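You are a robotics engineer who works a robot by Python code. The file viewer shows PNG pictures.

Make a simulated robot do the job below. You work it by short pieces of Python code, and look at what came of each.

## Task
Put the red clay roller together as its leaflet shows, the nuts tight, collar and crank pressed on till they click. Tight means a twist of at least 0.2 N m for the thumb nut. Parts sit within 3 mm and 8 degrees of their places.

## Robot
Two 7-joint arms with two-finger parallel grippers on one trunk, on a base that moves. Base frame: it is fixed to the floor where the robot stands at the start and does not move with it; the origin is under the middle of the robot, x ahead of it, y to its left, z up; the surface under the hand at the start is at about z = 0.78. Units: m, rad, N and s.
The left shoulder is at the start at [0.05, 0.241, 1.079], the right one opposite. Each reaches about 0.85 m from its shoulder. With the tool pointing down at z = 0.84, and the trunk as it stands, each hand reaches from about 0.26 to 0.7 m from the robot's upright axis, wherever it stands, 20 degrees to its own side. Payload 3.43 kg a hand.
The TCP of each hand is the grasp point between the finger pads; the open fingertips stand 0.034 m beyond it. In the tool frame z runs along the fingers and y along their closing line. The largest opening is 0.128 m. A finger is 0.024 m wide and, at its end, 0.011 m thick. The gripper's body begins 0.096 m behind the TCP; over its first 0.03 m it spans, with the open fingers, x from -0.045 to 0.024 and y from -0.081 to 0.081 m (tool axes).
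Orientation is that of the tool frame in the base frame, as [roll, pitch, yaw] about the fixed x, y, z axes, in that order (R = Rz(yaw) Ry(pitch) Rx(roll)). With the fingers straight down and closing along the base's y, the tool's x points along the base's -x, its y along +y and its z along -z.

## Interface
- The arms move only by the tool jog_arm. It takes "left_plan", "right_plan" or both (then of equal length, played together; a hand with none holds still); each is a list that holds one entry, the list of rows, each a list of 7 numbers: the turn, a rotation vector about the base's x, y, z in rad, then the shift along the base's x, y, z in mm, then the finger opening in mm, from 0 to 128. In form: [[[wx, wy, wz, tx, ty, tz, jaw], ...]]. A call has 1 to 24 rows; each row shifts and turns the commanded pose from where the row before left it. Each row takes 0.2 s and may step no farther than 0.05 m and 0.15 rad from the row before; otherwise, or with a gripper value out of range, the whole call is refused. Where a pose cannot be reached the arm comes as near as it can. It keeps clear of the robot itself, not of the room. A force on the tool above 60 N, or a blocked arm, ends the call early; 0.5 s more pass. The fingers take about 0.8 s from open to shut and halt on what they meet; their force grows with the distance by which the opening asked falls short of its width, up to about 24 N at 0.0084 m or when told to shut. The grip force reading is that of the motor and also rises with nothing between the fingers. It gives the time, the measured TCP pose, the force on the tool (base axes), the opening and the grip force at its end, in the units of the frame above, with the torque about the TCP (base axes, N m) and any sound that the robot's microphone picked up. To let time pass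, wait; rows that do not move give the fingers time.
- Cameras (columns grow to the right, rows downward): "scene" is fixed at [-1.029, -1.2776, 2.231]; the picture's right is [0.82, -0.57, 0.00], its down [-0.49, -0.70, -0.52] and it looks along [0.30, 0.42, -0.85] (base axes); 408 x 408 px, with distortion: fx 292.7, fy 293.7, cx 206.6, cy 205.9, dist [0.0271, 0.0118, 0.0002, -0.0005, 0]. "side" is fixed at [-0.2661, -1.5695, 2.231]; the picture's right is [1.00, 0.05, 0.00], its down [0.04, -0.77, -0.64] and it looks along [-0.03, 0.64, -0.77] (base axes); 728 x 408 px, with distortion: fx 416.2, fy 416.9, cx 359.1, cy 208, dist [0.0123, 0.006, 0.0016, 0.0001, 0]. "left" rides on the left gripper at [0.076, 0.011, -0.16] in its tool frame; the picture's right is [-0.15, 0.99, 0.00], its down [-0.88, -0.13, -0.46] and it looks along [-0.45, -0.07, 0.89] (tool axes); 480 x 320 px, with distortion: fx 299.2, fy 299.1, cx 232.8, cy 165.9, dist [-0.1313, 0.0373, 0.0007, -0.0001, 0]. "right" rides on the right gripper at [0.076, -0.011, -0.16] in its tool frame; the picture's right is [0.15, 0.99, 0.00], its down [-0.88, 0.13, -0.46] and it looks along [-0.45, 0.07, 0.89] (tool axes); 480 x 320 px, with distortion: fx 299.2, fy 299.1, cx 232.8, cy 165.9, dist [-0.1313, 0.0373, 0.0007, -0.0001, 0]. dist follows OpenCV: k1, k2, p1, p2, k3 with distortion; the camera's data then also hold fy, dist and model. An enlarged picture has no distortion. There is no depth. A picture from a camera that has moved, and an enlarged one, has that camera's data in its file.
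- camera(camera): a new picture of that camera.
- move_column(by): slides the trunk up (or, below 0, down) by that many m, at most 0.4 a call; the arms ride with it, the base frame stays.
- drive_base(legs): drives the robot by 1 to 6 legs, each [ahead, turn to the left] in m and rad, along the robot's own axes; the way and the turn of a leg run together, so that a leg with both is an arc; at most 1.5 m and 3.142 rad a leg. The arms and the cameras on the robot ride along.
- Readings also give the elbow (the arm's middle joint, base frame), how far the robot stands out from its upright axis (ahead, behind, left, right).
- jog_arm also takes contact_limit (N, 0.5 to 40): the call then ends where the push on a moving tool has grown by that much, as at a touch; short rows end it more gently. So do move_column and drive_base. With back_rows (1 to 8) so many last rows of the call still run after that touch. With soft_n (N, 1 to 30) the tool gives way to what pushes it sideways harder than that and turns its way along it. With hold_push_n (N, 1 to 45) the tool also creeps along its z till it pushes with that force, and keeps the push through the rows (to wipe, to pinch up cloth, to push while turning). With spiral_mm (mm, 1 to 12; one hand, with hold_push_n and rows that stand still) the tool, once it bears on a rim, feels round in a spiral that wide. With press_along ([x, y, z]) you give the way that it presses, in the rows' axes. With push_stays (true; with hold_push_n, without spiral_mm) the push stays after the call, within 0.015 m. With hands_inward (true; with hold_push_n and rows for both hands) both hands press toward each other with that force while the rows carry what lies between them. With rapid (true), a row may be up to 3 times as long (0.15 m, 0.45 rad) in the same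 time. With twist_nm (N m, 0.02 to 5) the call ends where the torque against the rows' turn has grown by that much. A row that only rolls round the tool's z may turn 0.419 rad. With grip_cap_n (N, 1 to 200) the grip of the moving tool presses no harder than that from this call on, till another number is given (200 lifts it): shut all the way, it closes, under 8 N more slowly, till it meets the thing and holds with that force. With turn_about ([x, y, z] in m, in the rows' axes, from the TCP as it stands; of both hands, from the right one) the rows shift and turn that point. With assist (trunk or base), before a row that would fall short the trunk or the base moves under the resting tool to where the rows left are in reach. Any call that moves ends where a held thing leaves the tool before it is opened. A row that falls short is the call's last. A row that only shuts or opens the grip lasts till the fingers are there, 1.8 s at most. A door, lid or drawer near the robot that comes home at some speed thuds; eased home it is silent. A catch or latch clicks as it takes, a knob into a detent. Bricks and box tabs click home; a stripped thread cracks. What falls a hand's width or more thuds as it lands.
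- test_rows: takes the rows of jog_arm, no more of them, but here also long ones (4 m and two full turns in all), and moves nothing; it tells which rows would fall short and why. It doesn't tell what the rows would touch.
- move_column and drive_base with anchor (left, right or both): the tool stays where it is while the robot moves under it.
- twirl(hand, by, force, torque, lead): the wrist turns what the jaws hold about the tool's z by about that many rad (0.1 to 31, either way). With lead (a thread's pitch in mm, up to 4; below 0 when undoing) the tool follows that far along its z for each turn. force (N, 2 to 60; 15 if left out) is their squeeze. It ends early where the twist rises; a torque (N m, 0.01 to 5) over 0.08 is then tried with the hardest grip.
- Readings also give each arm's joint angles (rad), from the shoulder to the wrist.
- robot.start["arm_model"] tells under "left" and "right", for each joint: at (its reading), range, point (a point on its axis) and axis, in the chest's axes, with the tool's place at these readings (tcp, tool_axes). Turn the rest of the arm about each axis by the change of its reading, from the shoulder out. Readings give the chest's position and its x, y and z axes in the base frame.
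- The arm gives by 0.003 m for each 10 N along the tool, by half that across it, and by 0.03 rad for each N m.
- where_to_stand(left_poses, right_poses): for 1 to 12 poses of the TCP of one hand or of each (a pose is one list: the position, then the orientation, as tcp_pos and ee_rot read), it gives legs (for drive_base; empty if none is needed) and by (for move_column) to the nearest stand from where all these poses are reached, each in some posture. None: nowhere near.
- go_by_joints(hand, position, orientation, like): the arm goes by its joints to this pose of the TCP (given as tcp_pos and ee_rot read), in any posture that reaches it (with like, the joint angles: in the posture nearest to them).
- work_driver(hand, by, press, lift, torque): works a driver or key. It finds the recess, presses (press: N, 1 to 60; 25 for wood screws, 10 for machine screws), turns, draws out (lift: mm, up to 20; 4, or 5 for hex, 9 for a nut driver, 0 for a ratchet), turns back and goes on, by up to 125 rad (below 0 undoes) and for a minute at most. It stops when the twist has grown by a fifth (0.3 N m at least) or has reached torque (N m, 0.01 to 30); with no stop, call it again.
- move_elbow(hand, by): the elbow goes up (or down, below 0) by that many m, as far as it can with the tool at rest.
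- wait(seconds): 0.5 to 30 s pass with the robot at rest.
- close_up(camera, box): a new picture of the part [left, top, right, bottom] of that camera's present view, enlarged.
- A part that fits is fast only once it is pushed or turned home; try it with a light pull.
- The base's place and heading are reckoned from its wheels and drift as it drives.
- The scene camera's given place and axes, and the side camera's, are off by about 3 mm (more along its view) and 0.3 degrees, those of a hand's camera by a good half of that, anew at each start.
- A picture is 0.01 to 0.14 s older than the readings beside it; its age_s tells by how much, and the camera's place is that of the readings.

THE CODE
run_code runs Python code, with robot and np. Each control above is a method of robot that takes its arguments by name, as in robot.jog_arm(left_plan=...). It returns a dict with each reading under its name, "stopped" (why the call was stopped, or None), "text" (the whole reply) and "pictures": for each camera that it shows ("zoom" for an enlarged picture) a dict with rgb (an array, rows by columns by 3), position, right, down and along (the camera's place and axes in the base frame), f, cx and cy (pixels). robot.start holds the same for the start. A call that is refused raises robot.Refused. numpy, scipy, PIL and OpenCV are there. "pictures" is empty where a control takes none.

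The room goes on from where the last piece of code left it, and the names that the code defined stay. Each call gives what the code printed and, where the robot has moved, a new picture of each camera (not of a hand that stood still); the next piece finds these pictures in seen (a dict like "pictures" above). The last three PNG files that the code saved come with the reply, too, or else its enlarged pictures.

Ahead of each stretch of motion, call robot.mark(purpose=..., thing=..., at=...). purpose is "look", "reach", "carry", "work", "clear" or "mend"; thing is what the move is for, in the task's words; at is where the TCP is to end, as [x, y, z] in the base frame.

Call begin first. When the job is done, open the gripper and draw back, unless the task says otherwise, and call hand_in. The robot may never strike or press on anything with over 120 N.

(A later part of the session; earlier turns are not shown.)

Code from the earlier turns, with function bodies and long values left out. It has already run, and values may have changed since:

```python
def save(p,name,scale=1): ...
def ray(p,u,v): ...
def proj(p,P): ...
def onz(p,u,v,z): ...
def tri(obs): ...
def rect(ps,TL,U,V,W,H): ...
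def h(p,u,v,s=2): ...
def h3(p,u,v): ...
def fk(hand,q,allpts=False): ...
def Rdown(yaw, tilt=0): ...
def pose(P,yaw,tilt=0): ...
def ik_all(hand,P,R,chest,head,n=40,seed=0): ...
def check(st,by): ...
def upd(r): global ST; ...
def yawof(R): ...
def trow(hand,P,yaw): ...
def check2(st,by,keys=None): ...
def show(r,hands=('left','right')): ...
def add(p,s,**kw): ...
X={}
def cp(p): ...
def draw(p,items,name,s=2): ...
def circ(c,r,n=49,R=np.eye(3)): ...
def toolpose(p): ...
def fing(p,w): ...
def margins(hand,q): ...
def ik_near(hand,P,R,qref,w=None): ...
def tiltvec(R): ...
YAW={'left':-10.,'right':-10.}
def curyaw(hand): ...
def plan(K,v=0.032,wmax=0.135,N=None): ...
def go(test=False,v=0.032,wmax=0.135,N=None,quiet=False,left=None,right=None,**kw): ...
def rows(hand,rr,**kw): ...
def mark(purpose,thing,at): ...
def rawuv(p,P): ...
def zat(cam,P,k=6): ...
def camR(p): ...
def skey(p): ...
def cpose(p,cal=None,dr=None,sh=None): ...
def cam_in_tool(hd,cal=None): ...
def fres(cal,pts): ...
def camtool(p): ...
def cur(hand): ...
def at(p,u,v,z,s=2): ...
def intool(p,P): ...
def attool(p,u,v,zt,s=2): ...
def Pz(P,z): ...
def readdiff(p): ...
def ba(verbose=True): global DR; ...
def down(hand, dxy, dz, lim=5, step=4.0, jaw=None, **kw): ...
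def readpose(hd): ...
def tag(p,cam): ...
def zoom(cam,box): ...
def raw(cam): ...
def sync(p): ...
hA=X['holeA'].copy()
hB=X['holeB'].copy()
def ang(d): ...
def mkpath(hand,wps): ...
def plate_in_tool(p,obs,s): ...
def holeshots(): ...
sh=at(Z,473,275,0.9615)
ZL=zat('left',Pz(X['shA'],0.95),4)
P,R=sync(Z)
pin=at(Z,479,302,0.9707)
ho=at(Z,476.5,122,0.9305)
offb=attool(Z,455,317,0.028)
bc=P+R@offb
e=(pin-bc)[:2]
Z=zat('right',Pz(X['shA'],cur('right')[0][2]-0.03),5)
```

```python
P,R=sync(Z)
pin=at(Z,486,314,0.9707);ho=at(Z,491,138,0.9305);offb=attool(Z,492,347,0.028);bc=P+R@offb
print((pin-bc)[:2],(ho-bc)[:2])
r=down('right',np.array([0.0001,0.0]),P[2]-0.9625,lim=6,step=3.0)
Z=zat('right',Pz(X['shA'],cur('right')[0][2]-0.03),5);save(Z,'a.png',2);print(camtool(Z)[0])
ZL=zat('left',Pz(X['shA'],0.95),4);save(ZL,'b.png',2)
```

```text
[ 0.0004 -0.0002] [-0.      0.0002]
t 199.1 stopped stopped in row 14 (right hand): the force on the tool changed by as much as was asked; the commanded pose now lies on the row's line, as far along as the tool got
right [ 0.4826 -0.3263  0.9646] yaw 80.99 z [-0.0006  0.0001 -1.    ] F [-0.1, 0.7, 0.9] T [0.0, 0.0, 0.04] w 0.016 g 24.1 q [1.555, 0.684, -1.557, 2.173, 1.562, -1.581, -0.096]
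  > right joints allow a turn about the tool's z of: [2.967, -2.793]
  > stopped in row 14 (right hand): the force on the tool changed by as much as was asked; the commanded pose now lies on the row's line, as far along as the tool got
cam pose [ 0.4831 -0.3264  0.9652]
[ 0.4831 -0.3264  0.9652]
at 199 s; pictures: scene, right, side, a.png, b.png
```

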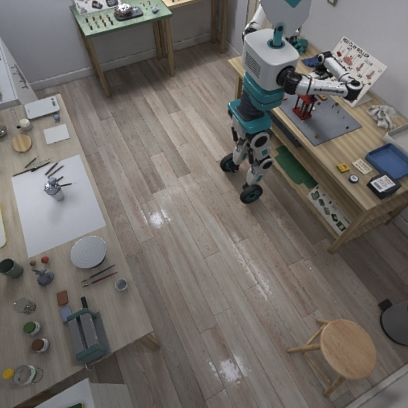

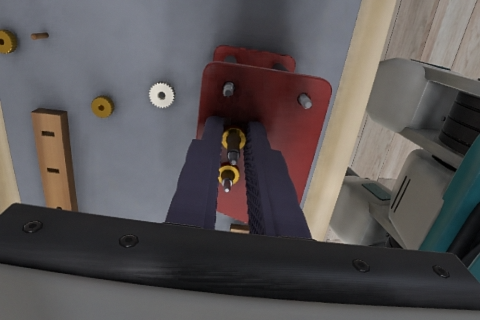

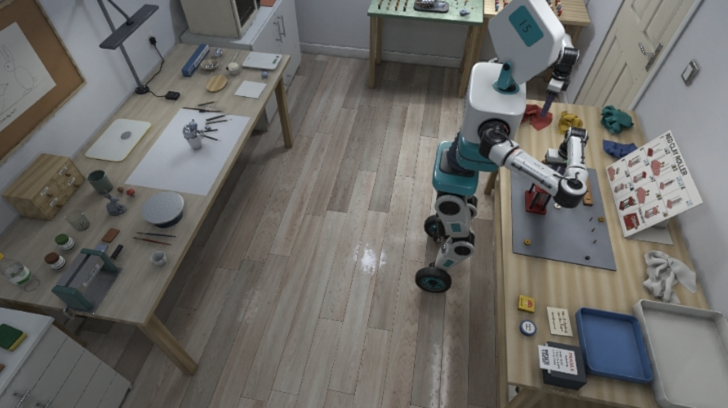

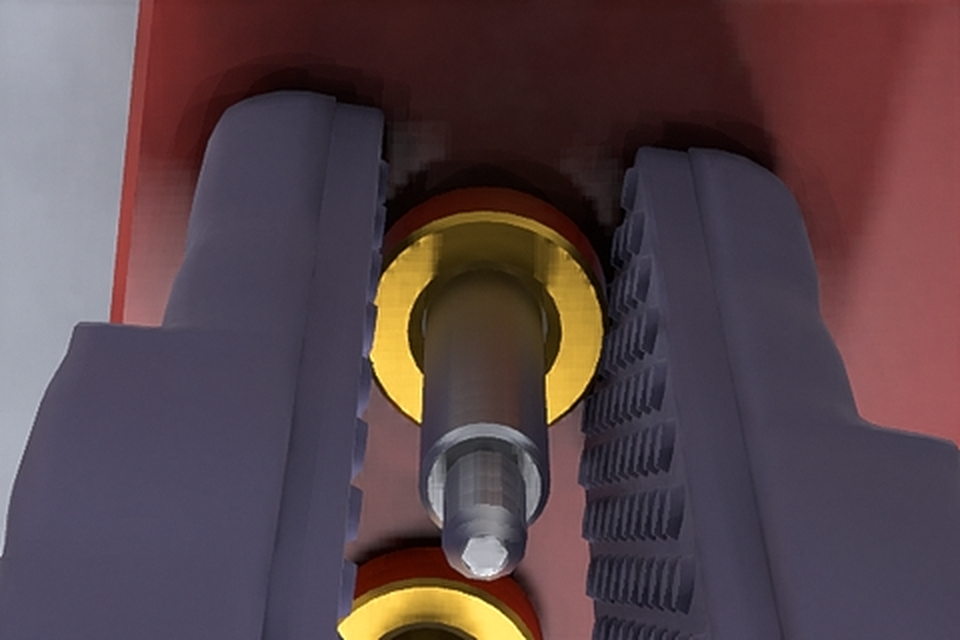

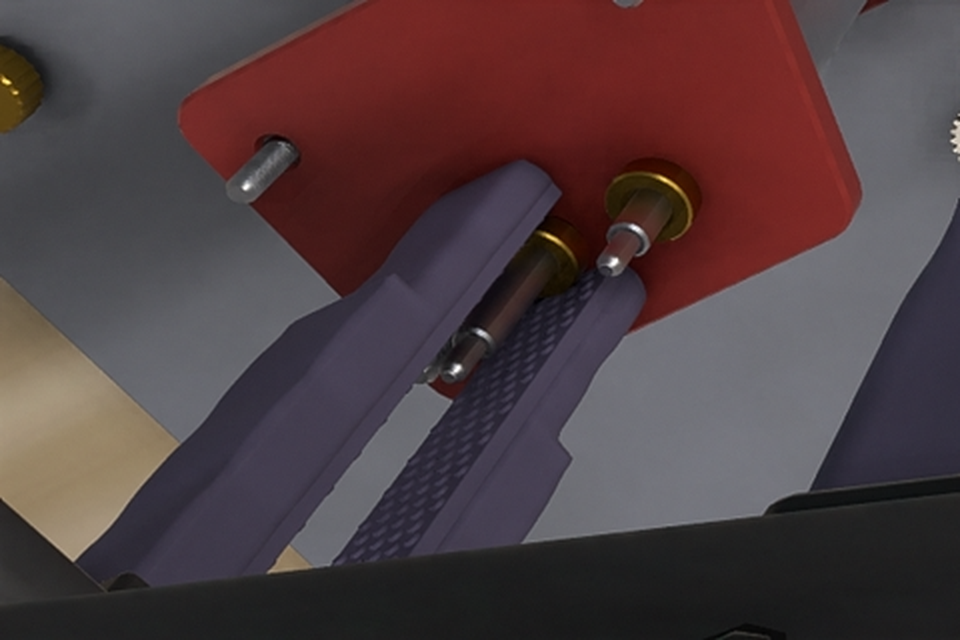

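```python
P,R=sync(Z)
mark('clear','fourth bush',P+[0,0,0.055])
r=rows('right',[[0,0,0,0,0,0,28]])
Zb=zat('right',Pz(X['shA'],0.94),5);save(Zb,'c.png',2)
P,R=sync(Zb)
n1=X['nut1']
mark('reach','first thumb nut',Pz(n1,0.829))
wp=[(P+[0,0,0.05],81,30),(np.array([0.465,-0.39,1.025]),81,36),(np.array([0.40,-0.51,0.96]),81,40),(Pz(n1,0.88),81,40)]
if go(right=wp,test=True):
    go(right=wp)
    rows('right',[[0,0,0,0,0,-12,40],[0,0,0,0,0,-8,40],[0,0,0,0,0,-4,40]])
Z=zat('right',n1,5);save(Z,'a.png',2);print(camtool(Z)[0])
ZL=zat('left',Pz(hB,0.94),4);save(ZL,'b.png',2)
```

```text
t 199.9 stopped None
right [ 0.4826 -0.3263  0.9646] yaw 80.99 z [-0.0006  0.0001 -1.    ] F [-0.5, 0.1, 0.0] T [0.04, -0.01, 0.0] w 0.0282 g 0.1 q [1.555, 0.684, -1.557, 2.173, 1.562, -1.581, -0.096]
  > right joints allow a turn about the tool's z of: [2.967, -2.793]
13 rows: every row is in reach
t 202.9 stopped None
right [ 0.3872 -0.5304  0.8796] yaw 80.94 z [-0.0026  0.0004 -1.    ] F [-0.2, 0.1, 0.1] T [0.03, 0.01, -0.01] w 0.04 g 0.1 q [1.26, 1.518, -1.606, 2.342, 1.316, -1.339, -0.735]
  > right joints allow a turn about the tool's z of: [3.665, -2.269]
t 203.8 stopped None
right [ 0.3889 -0.5311  0.8559] yaw 80.94 z [-0.0032  0.0025 -1.    ] F [-0.1, 0.1, 0.4] T [0.03, -0.03, 0.02] w 0.04 g 0.3 q [1.208, 1.491, -1.639, 2.313, 1.251, -1.279, -0.717]
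  > right joints allow a turn about the tool's z of: [3.665, -2.269]
[ 0.3891 -0.5305  0.856 ]
at 204 s; pictures: scene, right, side, c.png, a.png, b.png
```

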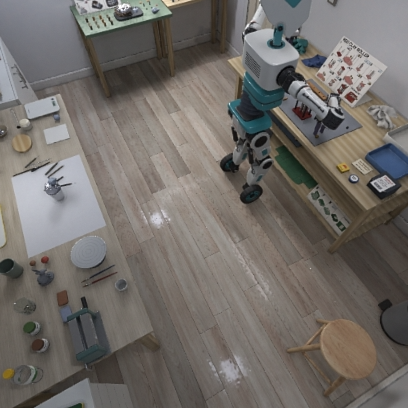

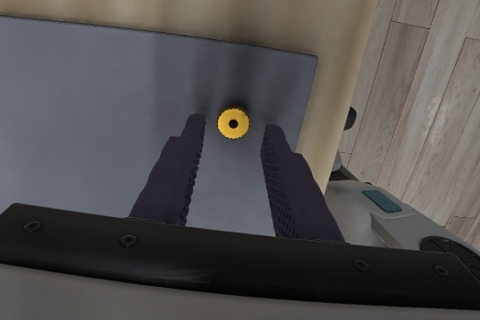

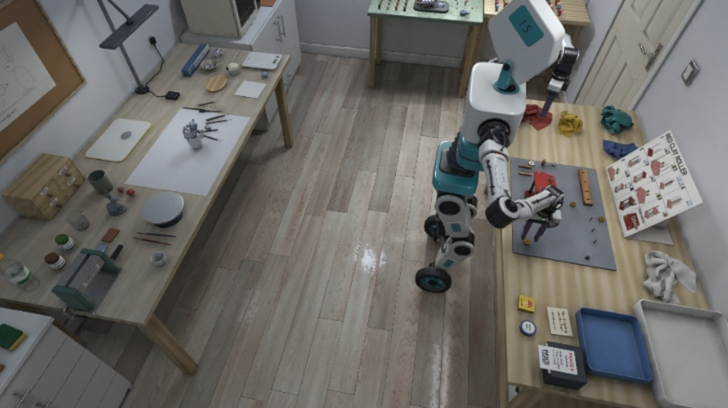

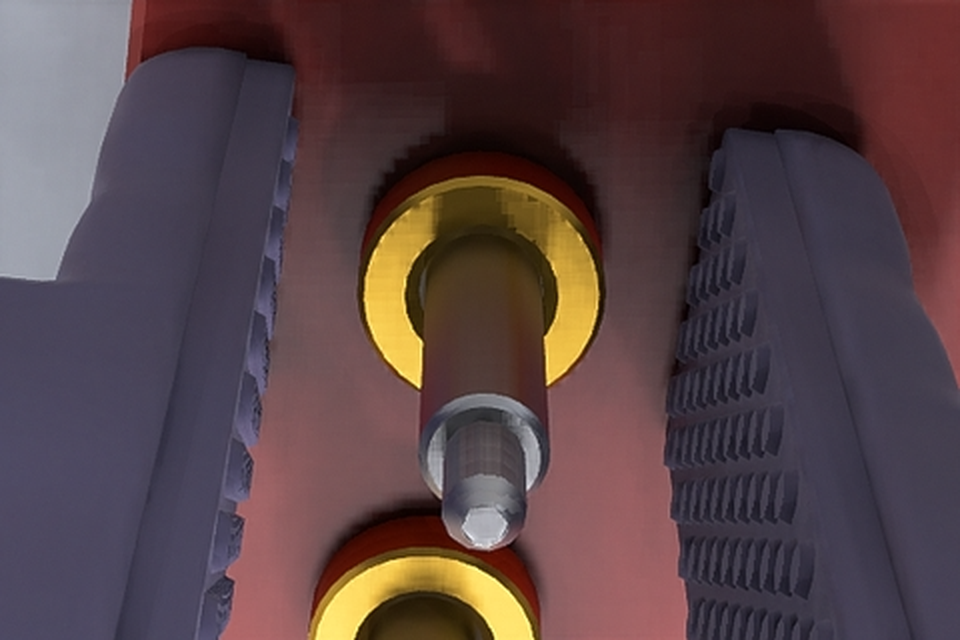

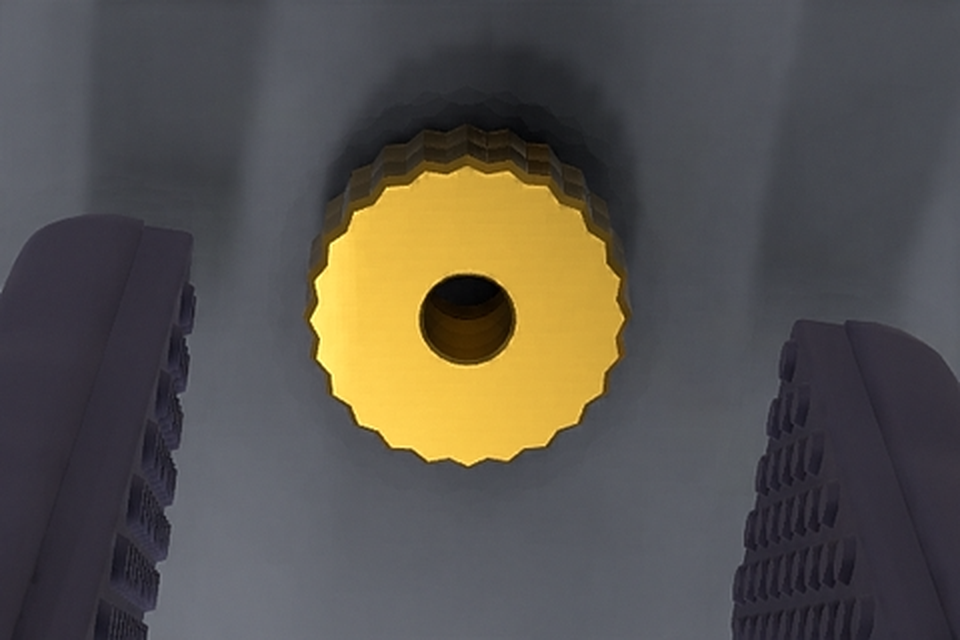

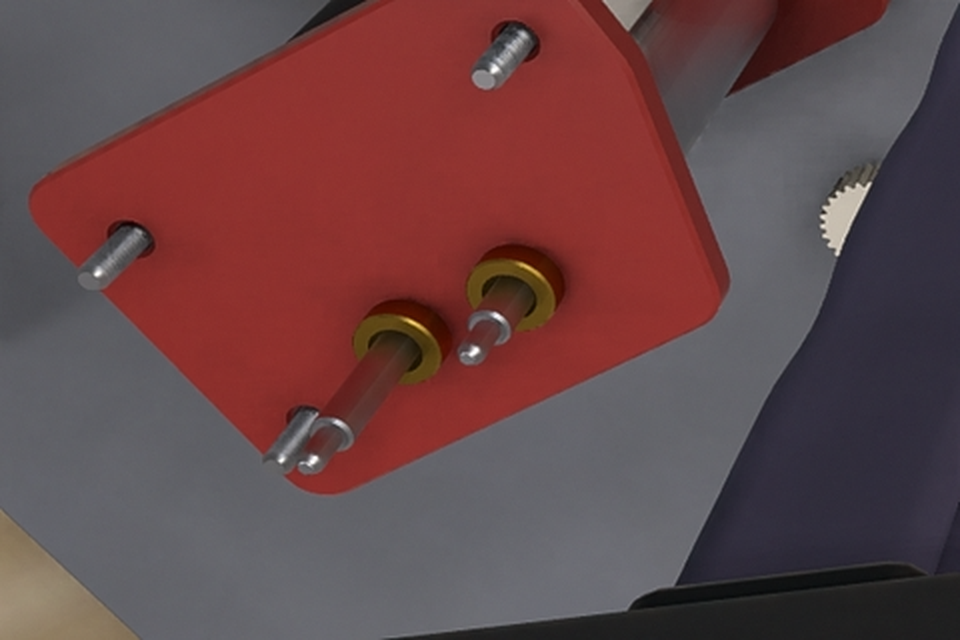

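```python
P,R=sync(Z)
c=at(Z,468,319,0.803);print(c,P+R[:,2]*0.053)
print('OD',np.linalg.norm(at(Z,306,318,0.803)-at(Z,631,318,0.803)),'ID',np.linalg.norm(at(Z,421,319,0.803)-at(Z,515,319,0.803)))
draw(Z,[(circ(c,0.0125),(0,255,0)),(circ(Pz(c,0.7897),0.0125),(255,0,0)),(circ(Pz(c,0.7897),0.0035),(255,0,0))],'a.png',2);
add(ZL,2,rod1t=(90,279),rod3t=(484,77),shA=(310,466),shB=(469,355))
print({k:X[k] for k in ['rod1t','rod3t','shA','shB']})
for k,(u,v) in dict(rod1t=(90,279),rod3t=(484,77),shA=(310,466),shB=(469,355)).items(): print(k,at(ZL,u,v,X[k][2])-X[k])
```

```text
[ 0.3891 -0.5325  0.803 ] [ 0.3889 -0.5304  0.803 ]
OD 0.024465281004257385 ID 0.007077257580547967
{'rod1t': array([ 0.4368, -0.351 ,  0.9442]), 'rod3t': array([ 0.4514, -0.2582,  0.944 ]), 'shA': array([ 0.4835, -0.3254,  0.9707]), 'shB': array([ 0.4883, -0.2968,  0.955 ])}
rod1t [-0.0002  0.0007  0.    ]
rod3t [-0.0004  0.0004  0.    ]
shA [-0.      0.0011  0.    ]
shB [-0.0005  0.0001  0.    ]
at 204 s; pictures: a.png
```

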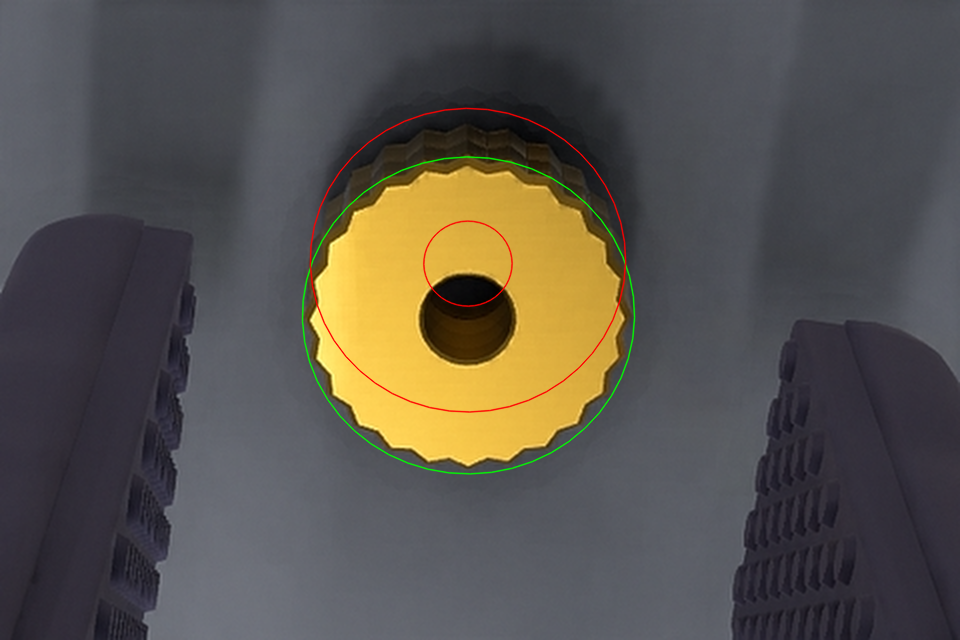

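```python
e=(c-(P+R[:,2]*0.053))[:2]*0.85;dz=P[2]-0.8295
w=np.cross(R[:,2],[0,0,-1])*0.7
r=rows('right',[[*(w*0.5),e[0]*500,e[1]*500,-dz*400,38],[*(w*0.5),e[0]*500,e[1]*500,-dz*400,36],[0,0,0,0,0,-dz*200,34]])
Z=zat('right',n1,5);P,R=sync(Z);save(Z,'a.png',2);print(P,intool(Z,c))
```

```text
t 204.8 stopped None
right [ 0.3887 -0.533   0.8301] yaw 80.94 z [-0.0007 -0.0009 -1.    ] F [0.2, -0.2, 0.1] T [-0.01, 0.02, 0.01] w 0.0339 g 0.0 q [1.15, 1.461, -1.674, 2.267, 1.182, -1.211, -0.705]
  > right joints allow a turn about the tool's z of: [3.665, -2.269]
[ 0.3889 -0.5326  0.8293] [-0.0001 -0.0002  0.0263]
at 205 s; pictures: scene, right, side, a.png
```

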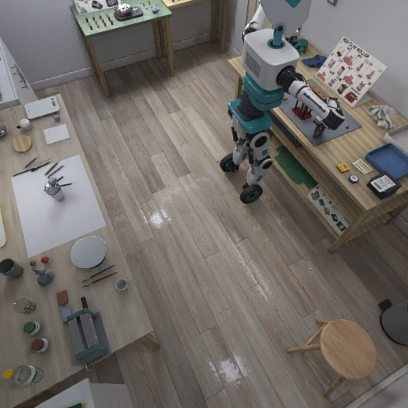

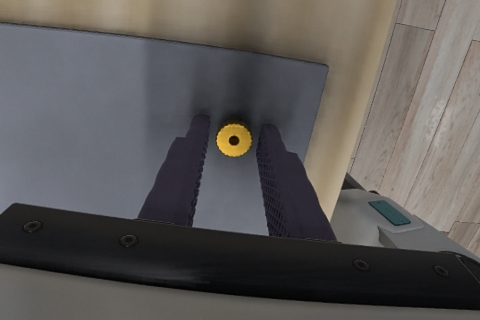

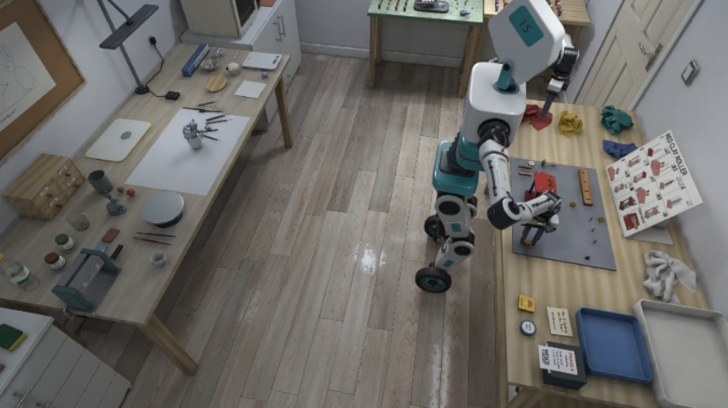

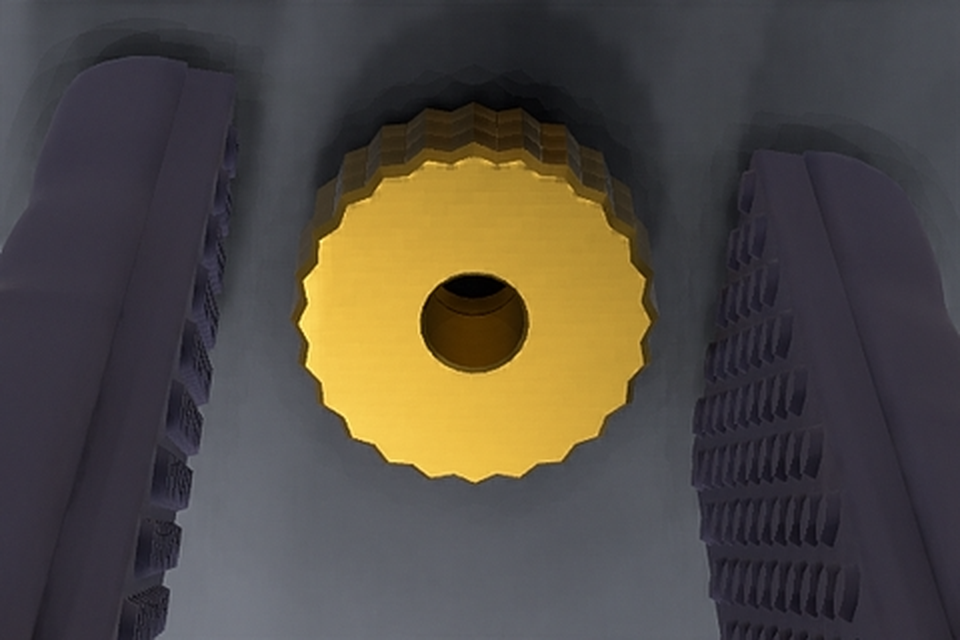

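```python
r=rows('right',[[0,0,0,0,0,0,0]])
Zg=zat('right',n1,5);P,R=sync(Zg);save(Zg,'c.png',2)
rod=X['rod1t']
mark('carry','first thumb nut',Pz(rod,0.981))
wp=[(P+[0,0,0.05],85,0),(np.array([0.40,-0.49,0.985]),125,0),(np.array([0.428,-0.385,1.04]),175,0),(Pz(rod,1.038),190,0)]
if go(right=wp,test=True):
    go(right=wp)
    rows('right',[[0,0,0,0,0,-9,0],[0,0,0,0,0,-6,0],[0,0,0,0,0,-4,0]])
Z=zat('right',Pz(rod,0.96),4);save(Z,'a.png',2);print(camtool(Z)[0])
ZL=zat('left',Pz(rod,0.96),5);save(ZL,'b.png',2)
```

```text
t 205.3 stopped None
right [ 0.3887 -0.533   0.83  ] yaw 80.94 z [-0.0007 -0.0009 -1.    ] F [0.1, -0.8, 0.0] T [0.02, 0.0, -0.01] w 0.0236 g 24.4 q [1.15, 1.461, -1.674, 2.267, 1.18, -1.211, -0.705]
  > right joints allow a turn about the tool's z of: [3.665, -2.269]
17 rows: every row is in reach
t 209.1 stopped None
right [ 0.4357 -0.351   1.0386] yaw -170.09 z [-0.0044  0.0019 -1.    ] F [0.6, 0.1, -0.5] T [0.02, 0.0, -0.05] w 0.0236 g 24.3 q [1.674, 0.815, -1.372, 2.323, 1.819, -1.719, -1.953]
  > right joints allow a turn about the tool's z of: [5.061, -1.047]
t 210.0 stopped None
right [ 0.4353 -0.352   1.0194] yaw -170.26 z [-0.0034  0.002  -1.    ] F [0.0, -0.3, -0.4] T [0.06, -0.01, 0.0] w 0.0236 g 24.3 q [1.616, 0.824, -1.421, 2.346, 1.726, -1.679, -1.951]
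  > right joints allow a turn about the tool's z of: [5.061, -1.047]
[ 0.4352 -0.3512  1.019 ]
at 210 s; pictures: scene, right, side, c.png, a.png, b.png
```

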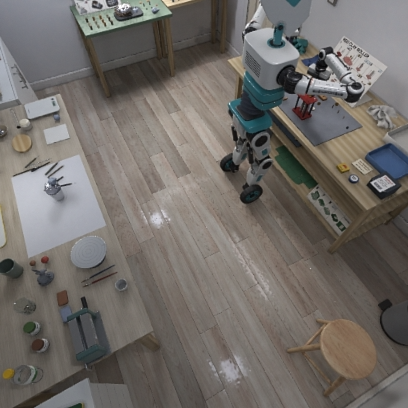

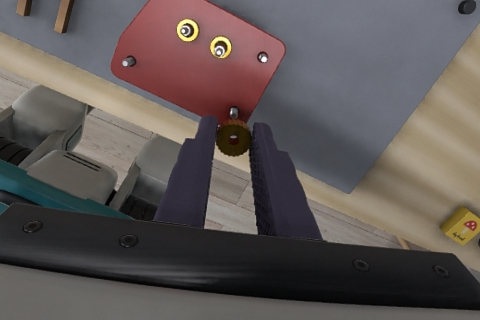

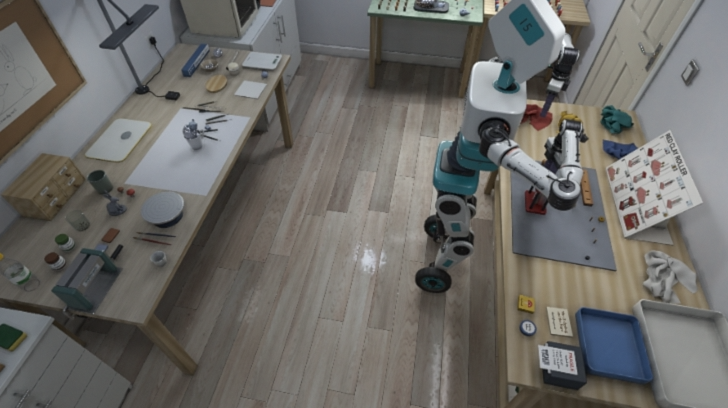

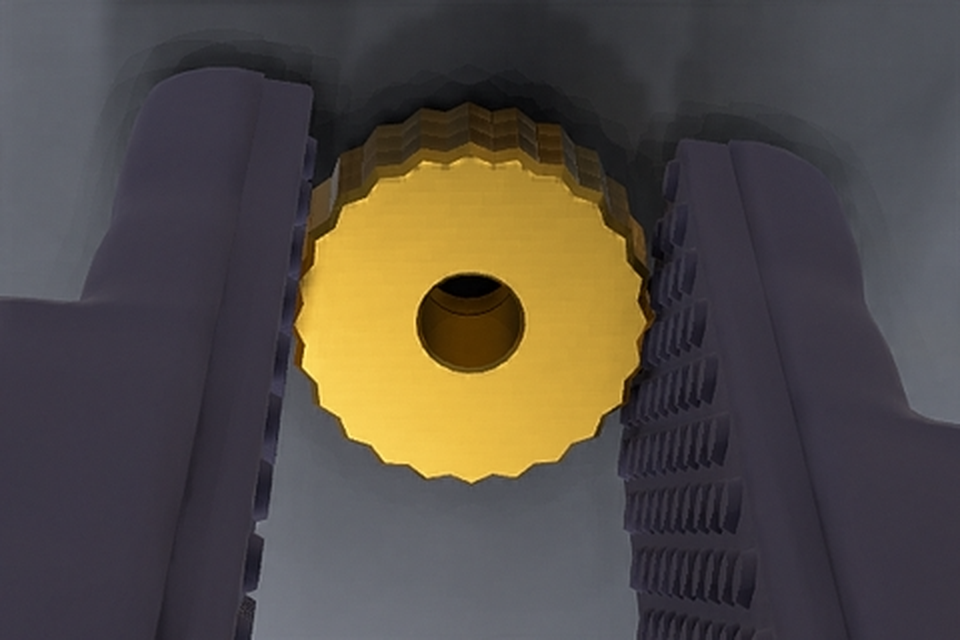

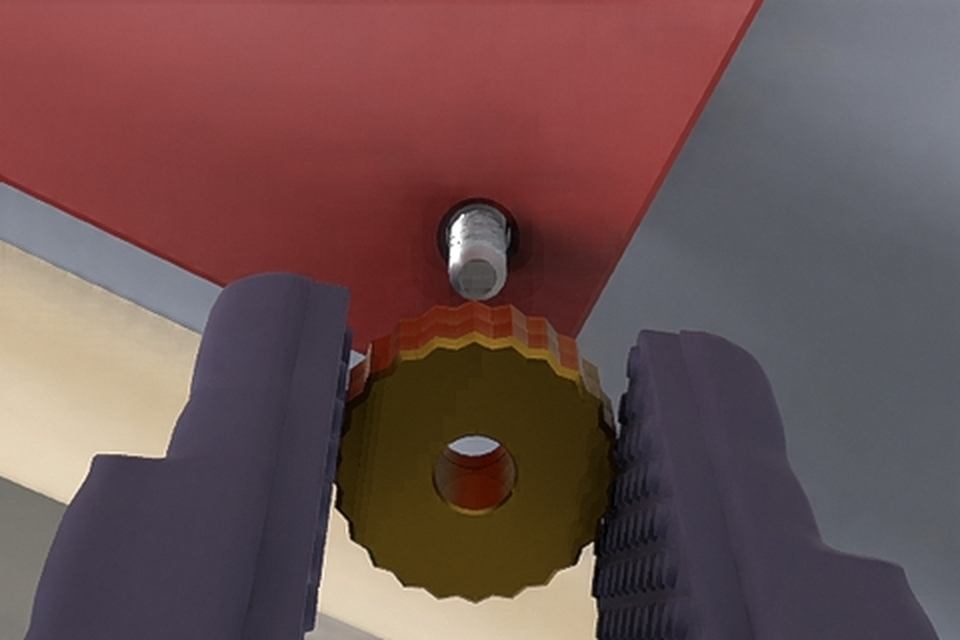

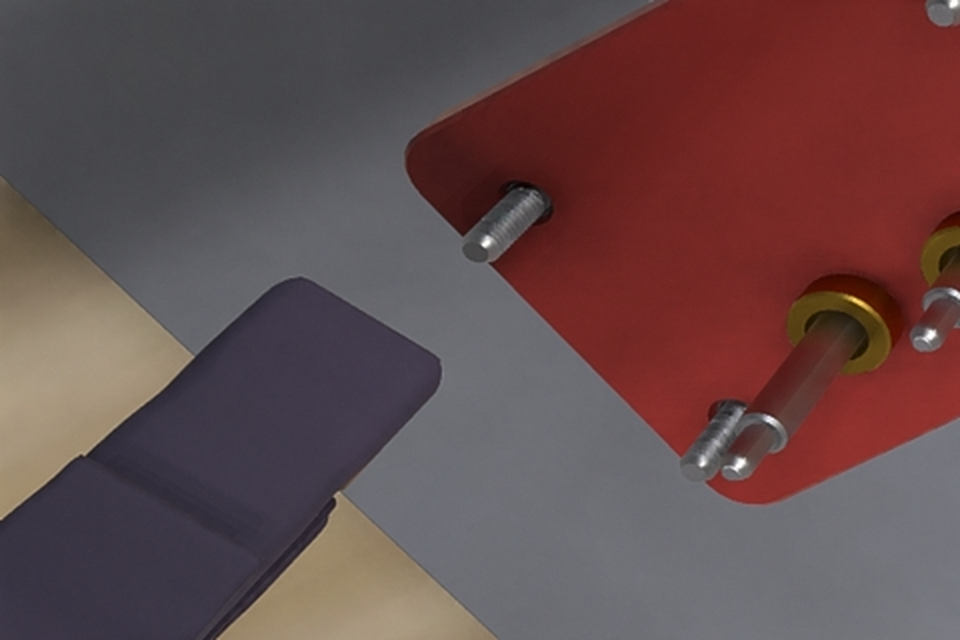

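```python
P,R=sync(Z)
offn=attool(Z,475,474,0.0265);print(offn,attool(Zg,470.5,322,0.0265))
rt=at(Z,477,277,0.9442);print(rt,rt-X['rod1t'],at(ZL,476,251,0.9442)-X['rod1t'])
nb=P+R@np.array([offn[0],offn[1],0.0395]);print(nb,(rt-nb))
print(YAW,R[:,2])
```

```text
[-0.0004  0.      0.0265] [-0.0005  0.      0.0265]
[ 0.4365 -0.3508  0.9442] [-0.0004  0.0002  0.    ] [-0.0001  0.0004  0.    ]
[ 0.4346 -0.3512  0.9795] [ 0.0019  0.0005 -0.0353]
{'left': np.float64(-28.0), 'right': np.float64(190.0)} [-0.0039  0.0017 -1.    ]
at 210 s; pictures: none, as the robot has not moved
```

```python
Zw0=zat('right',Pz(X['shA'],0.95),3)
e=(rt-nb)[:2]*0.8
w=np.cross(R[:,2],[0,0,-1])*0.7
r=rows('right',[[*(w*0.5),e[0]*500,e[1]*500,-12,0],[*(w*0.5),e[0]*500,e[1]*500,-11,0],[0,0,0,0,0,-6,0],[0,0,0,0,0,-3,0]])
Z=zat('right',Pz(rod,0.955),4);save(Z,'a.png',2);print(camtool(Z)[0])
Zw1=zat('right',Pz(X['shA'],0.95),3);save(Zw0,'b.png',2);save(Zw1,'c.png',2)
```

```text
t 211.2 stopped None
right [ 0.4364 -0.3514  0.9867] yaw -170.26 z [-0.0054  0.0017 -1.    ] F [0.3, 0.0, -0.4] T [-0.01, -0.03, 0.0] w 0.0236 g 24.0 q [1.543, 0.827, -1.475, 2.354, 1.618, -1.637, -1.955]
  > right joints allow a turn about the tool's z of: [4.887, -1.047]
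[ 0.4366 -0.3508  0.9867]
at 211 s; pictures: scene, right, side, a.png, b.png, c.png
```

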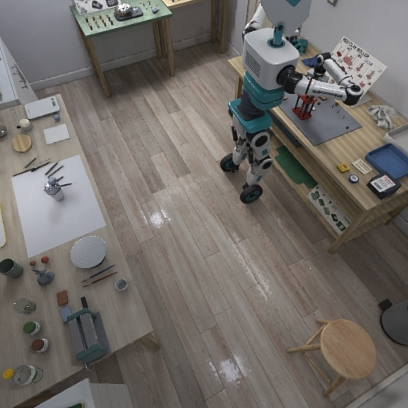

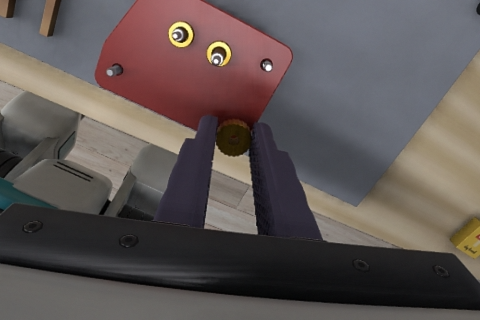

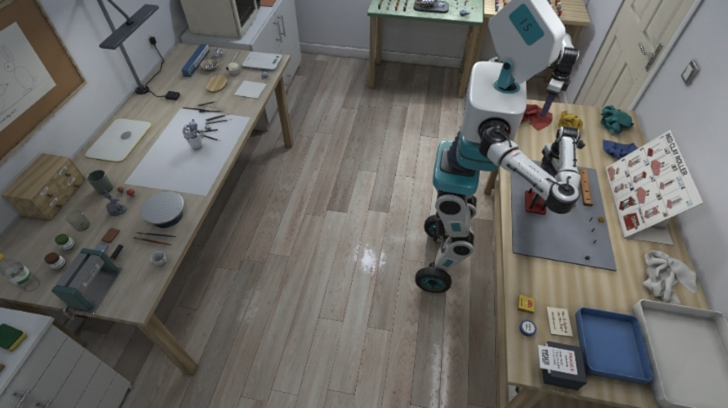

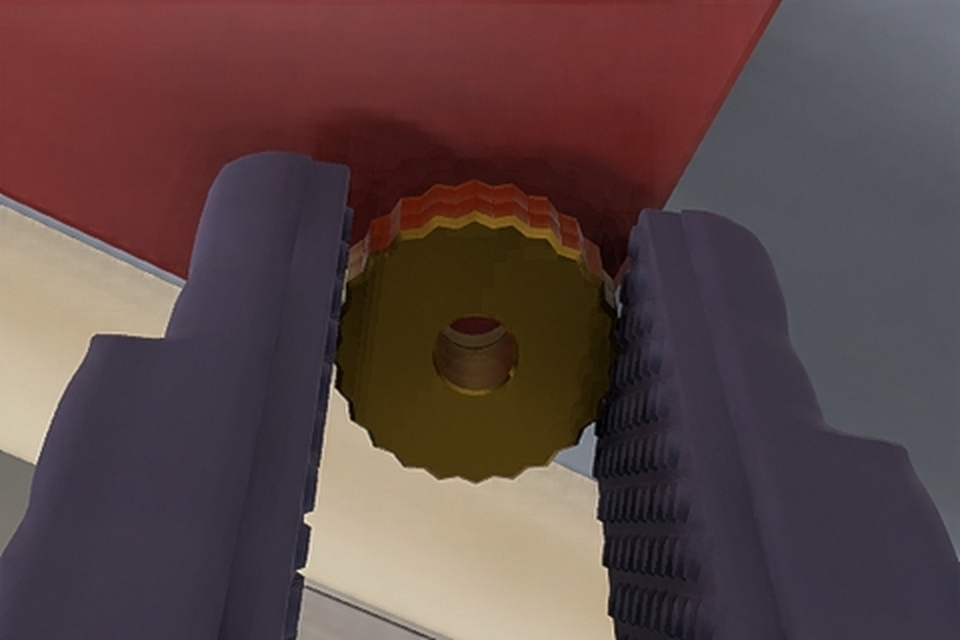

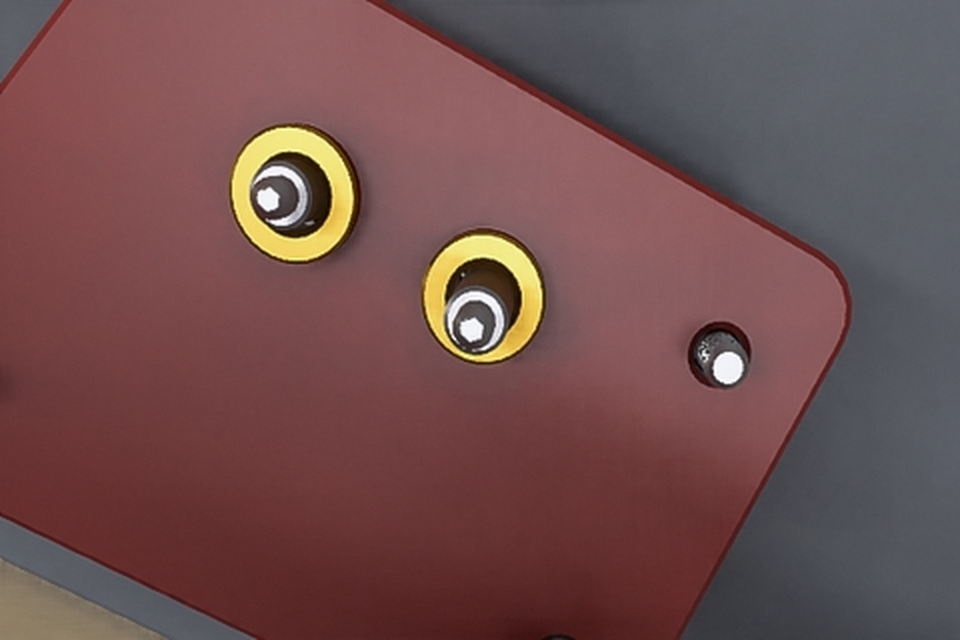

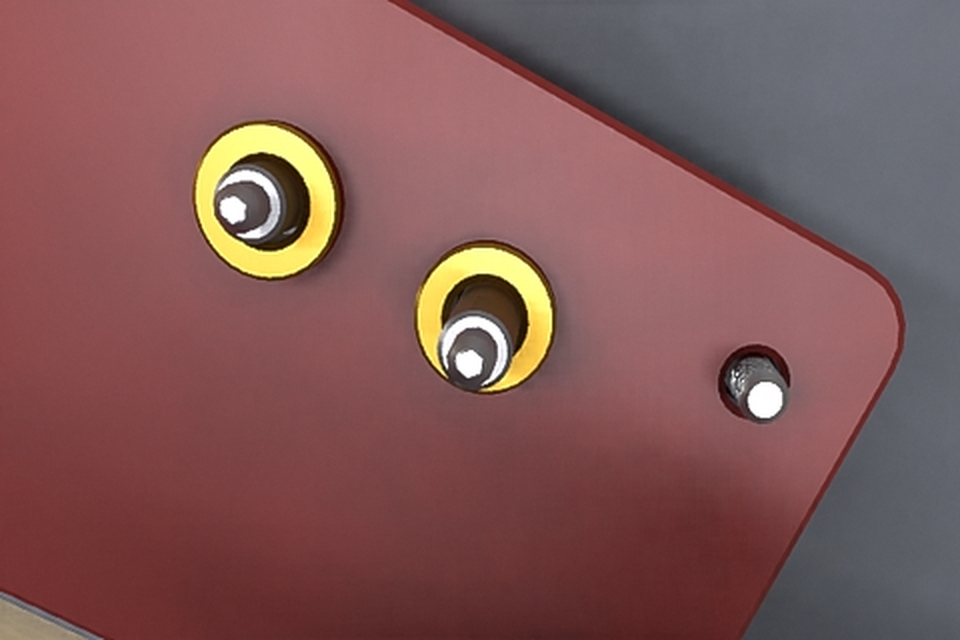

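```python
P,R=sync(Z)
o0=dict(shB=(268,199),shA=(471,329),rod2t=(728,368));o1=dict(shB=(232,209),shA=(468,363),rod2t=(764,400))
d=[]
for k in o0:
    a=at(Zw0,*o0[k],X[k][2]);b_=at(Zw1,*o1[k],X[k][2]);print(k,a-X[k],b_-X[k]);d.append(b_-a)
d=np.mean(d,0);rt1=rt+d
nb=P+R@np.array([offn[0],offn[1],0.0395]);print(rt1,nb,rt1-nb)
```

```text
shB [-0.0005 -0.      0.    ] [-0.0004  0.      0.    ]
shA [-0.0005  0.0005  0.    ] [-0.0004  0.0005  0.    ]
rod2t [-0.0003  0.0003  0.    ] [-0.0002  0.0005  0.    ]
[ 0.4366 -0.3507  0.9442] [ 0.436  -0.3508  0.9472] [ 0.0006  0.0001 -0.003 ]
at 211 s; pictures: none, as the robot has not moved
```

```python
r=down('right',np.array([0.0004,0.0001]),0.012,lim=3,step=1.2)
Z=zat('right',Pz(rod,0.955),5);save(Z,'a.png',2);print(camtool(Z)[0])
ZL=zat('left',Pz(rod,0.95),6);save(ZL,'b.png',2)
```

```text
t 213.4 stopped None
right [ 0.4383 -0.3506  0.9756] yaw -170.26 z [-0.0054  0.0017 -1.    ] F [0.2, -0.5, -0.4] T [0.0, 0.0, -0.03] w 0.0236 g 24.2 q [1.518, 0.829, -1.494, 2.353, 1.58, -1.621, -1.96]
  > right joints allow a turn about the tool's z of: [4.887, -1.047]
cam pose [ 0.4385 -0.3501  0.9757]
[ 0.4385 -0.3501  0.9757]
at 213 s; pictures: scene, right, side, a.png, b.png
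```

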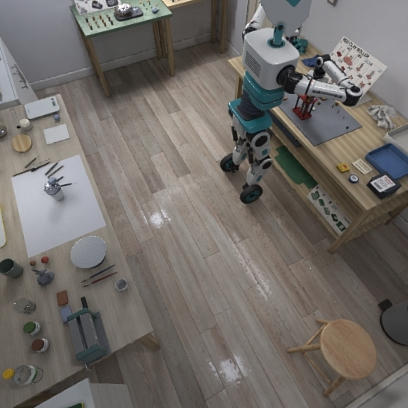

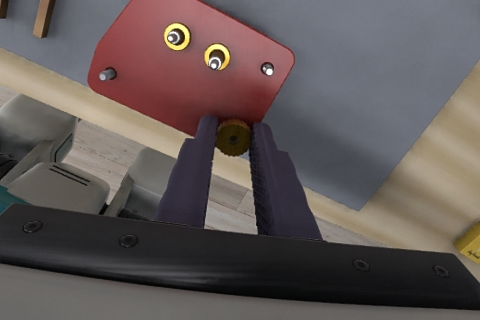

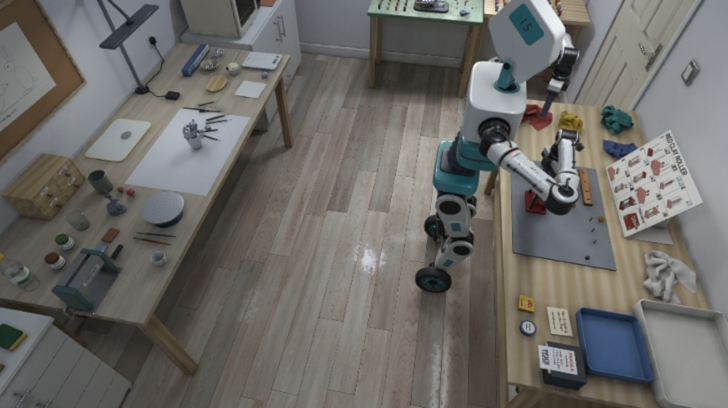

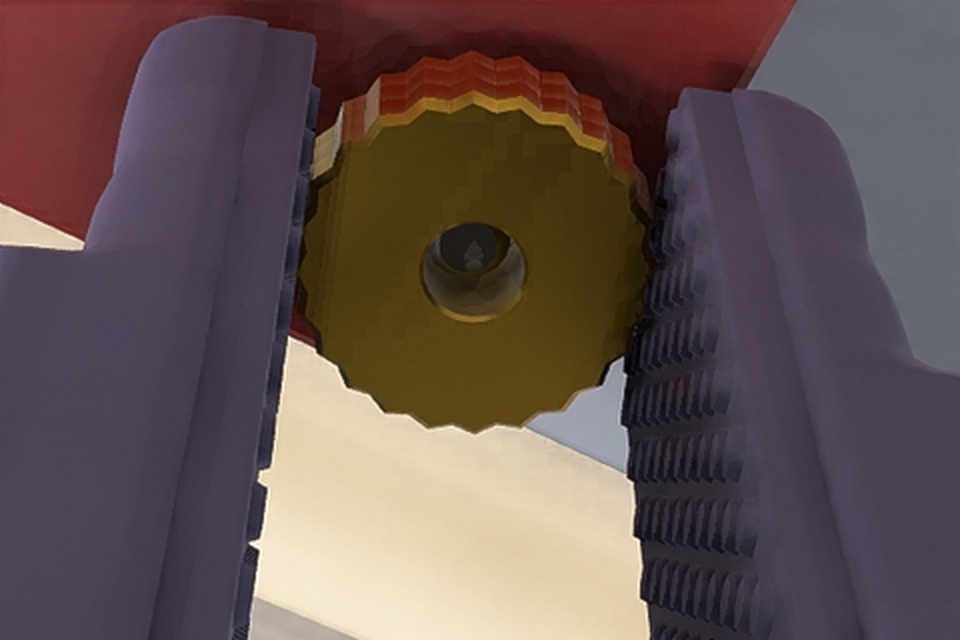

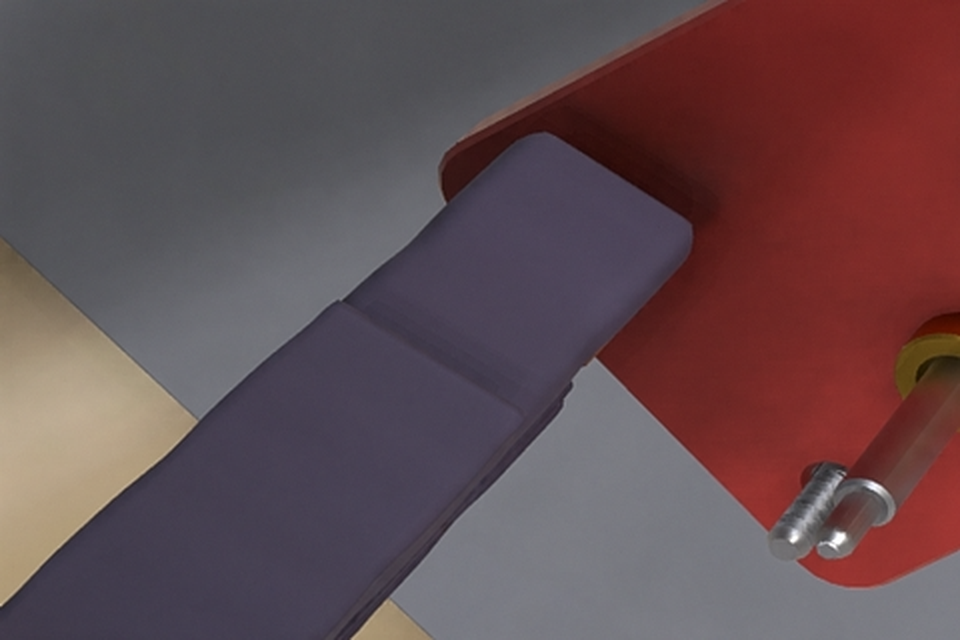

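```python
print(at(ZL,786,546,0.9444)-X['rod2t'],at(ZL,828,549,0.9707)-X['shA'])
P,R=sync(Z)
print(attool(Z,474,272,0.0265),attool(Z,475,240,P[2]-0.9442))
r=down('right',np.array([-0.0003,0.0]),0.007,lim=3,step=1.0)
Z=zat('right',Pz(rod,0.95),5);save(Z,'a.png',2);print(camtool(Z)[0])
```

```text
[-0.0002  0.0013  0.    ] [-0.0002  0.0003 -0.    ]
[-0.0006  0.      0.0265] [-0.0002  0.0001  0.0315]
t 214.6 stopped stopped in row 3 (right hand): the force on the tool changed by as much as was asked; the commanded pose now lies on the row's line, as far along as the tool got
right [ 0.4383 -0.3515  0.9758] yaw -170.26 z [-0.0054  0.0017 -1.    ] F [0.4, 0.1, -0.3] T [-0.02, 0.02, 0.03] w 0.0236 g 23.9 q [1.517, 0.827, -1.494, 2.354, 1.576, -1.621, -1.958]
  > right joints allow a turn about the tool's z of: [4.887, -1.047]
  > stopped in row 3 (right hand): the force on the tool changed by as much as was asked; the commanded pose now lies on the row's line, as far along as the tool got
cam pose [ 0.4378 -0.3509  0.9756]
[ 0.4378 -0.3509  0.9756]
at 215 s; pictures: scene, side, a.png
```

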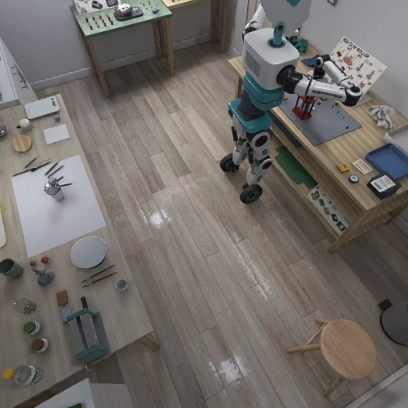

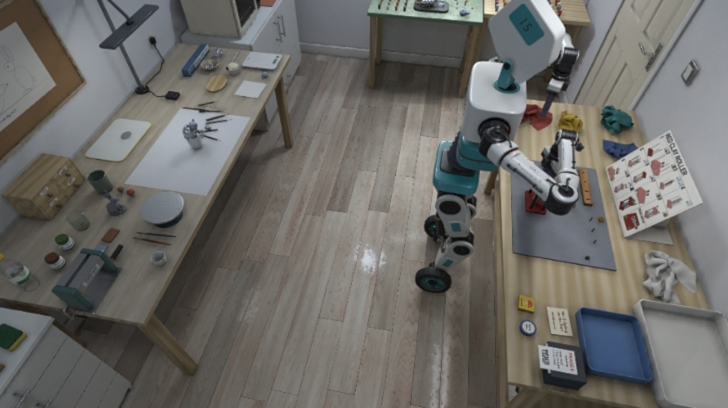

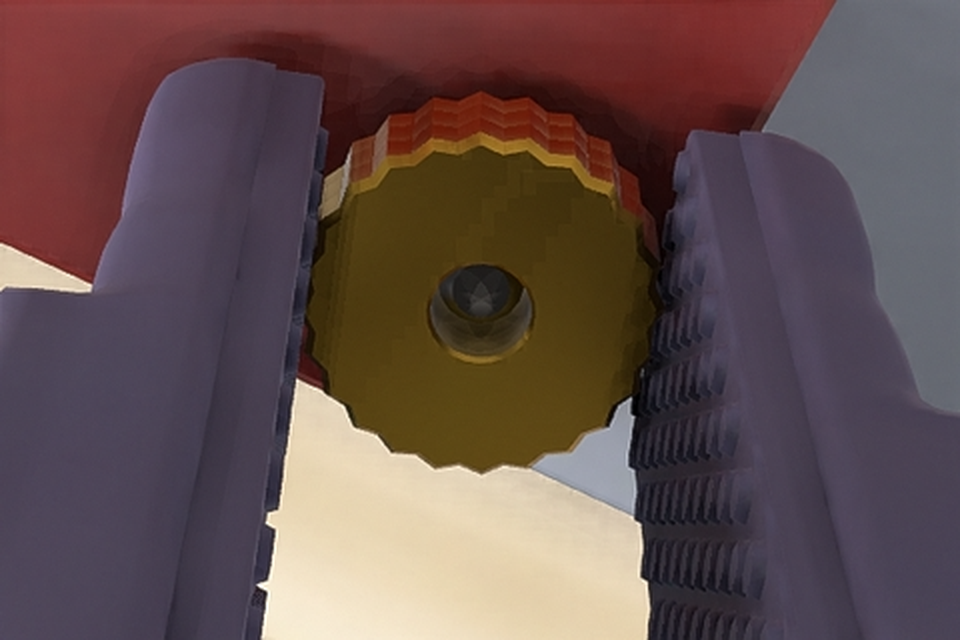

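```python
mark('work','first thumb nut',Pz(rod,0.970))
r=robot.twirl(hand='right',by=31,force=15,lead=1.0)
show(r,('right',));print(r['text'])
Z=zat('right',Pz(rod,0.945),5);save(Z,'a.png',2);print(camtool(Z)[0])
ZL=zat('left',Pz(hA,0.94),3);save(ZL,'b.png',2)
```

```text
t 272.8 stopped None
right [ 0.4362 -0.3516  0.972 ] yaw -70.62 z [ 0.011  -0.0025 -0.9999] F [-0.2, 0.0, 0.1] T [-0.01, -0.01, 0.0] w 0.0377 g 0.0 q [1.042, 0.719, -1.016, 2.368, 1.405, -1.976, 2.564]
  > fingers rolled: 20.246
  > strokes: 7
t: 272.8
left_tcp_pos: [0.4684, -0.0413, 1.1194]
left_ee_rot: [-3.14, -0.002, 2.655]
left_force: [0.4, -0.4, -0.6]
left_mean force: [-0.18, 0.29, 0.01]
left_ft_torque: [-0.01, 0.02, -0.01]
left_grip_width: 0.0418
left_grip_force: 0.1
left_joint angles: [1.841, 0.764, -1.253, 2.278, -1.079, 1.81, -1.85]
left_elbow: [0.5122, 0.2426, 1.2766]
right_tcp_pos: [0.4362, -0.3516, 0.972]
right_ee_rot: [3.132, 0.006, 1.909]
right_force: [-0.2, 0.0, 0.1]
right_mean force: [-0.12, 0.03, 0.13]
right_ft_torque: [-0.01, -0.01, 0.0]
right_grip_width: 0.0377
right_grip_force: 0.0
right_joint angles: [1.042, 0.719, -1.016, 2.368, 1.405, -1.976, 2.564]
right_elbow: [0.3507, -0.615, 1.093]
trunk travel left (down, up): [-0.377, 0.024]
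robot x, y, heading: [0.1651, -0.1459, -0.179]
stands out: [0.373, 0.28, 0.508, 0.502]
chest position: [0.1629, -0.1433, 1.2069]
chest axes: [[0.985, -0.1728, 0.0], [0.1728, 0.985, 0.0], [0.0, 0.0, 1.0]]
fingers rolled: 20.246
strokes: 7
[ 0.4363 -0.3512  0.9718]
at 273 s; pictures: scene, right, side, a.png, b.png
```

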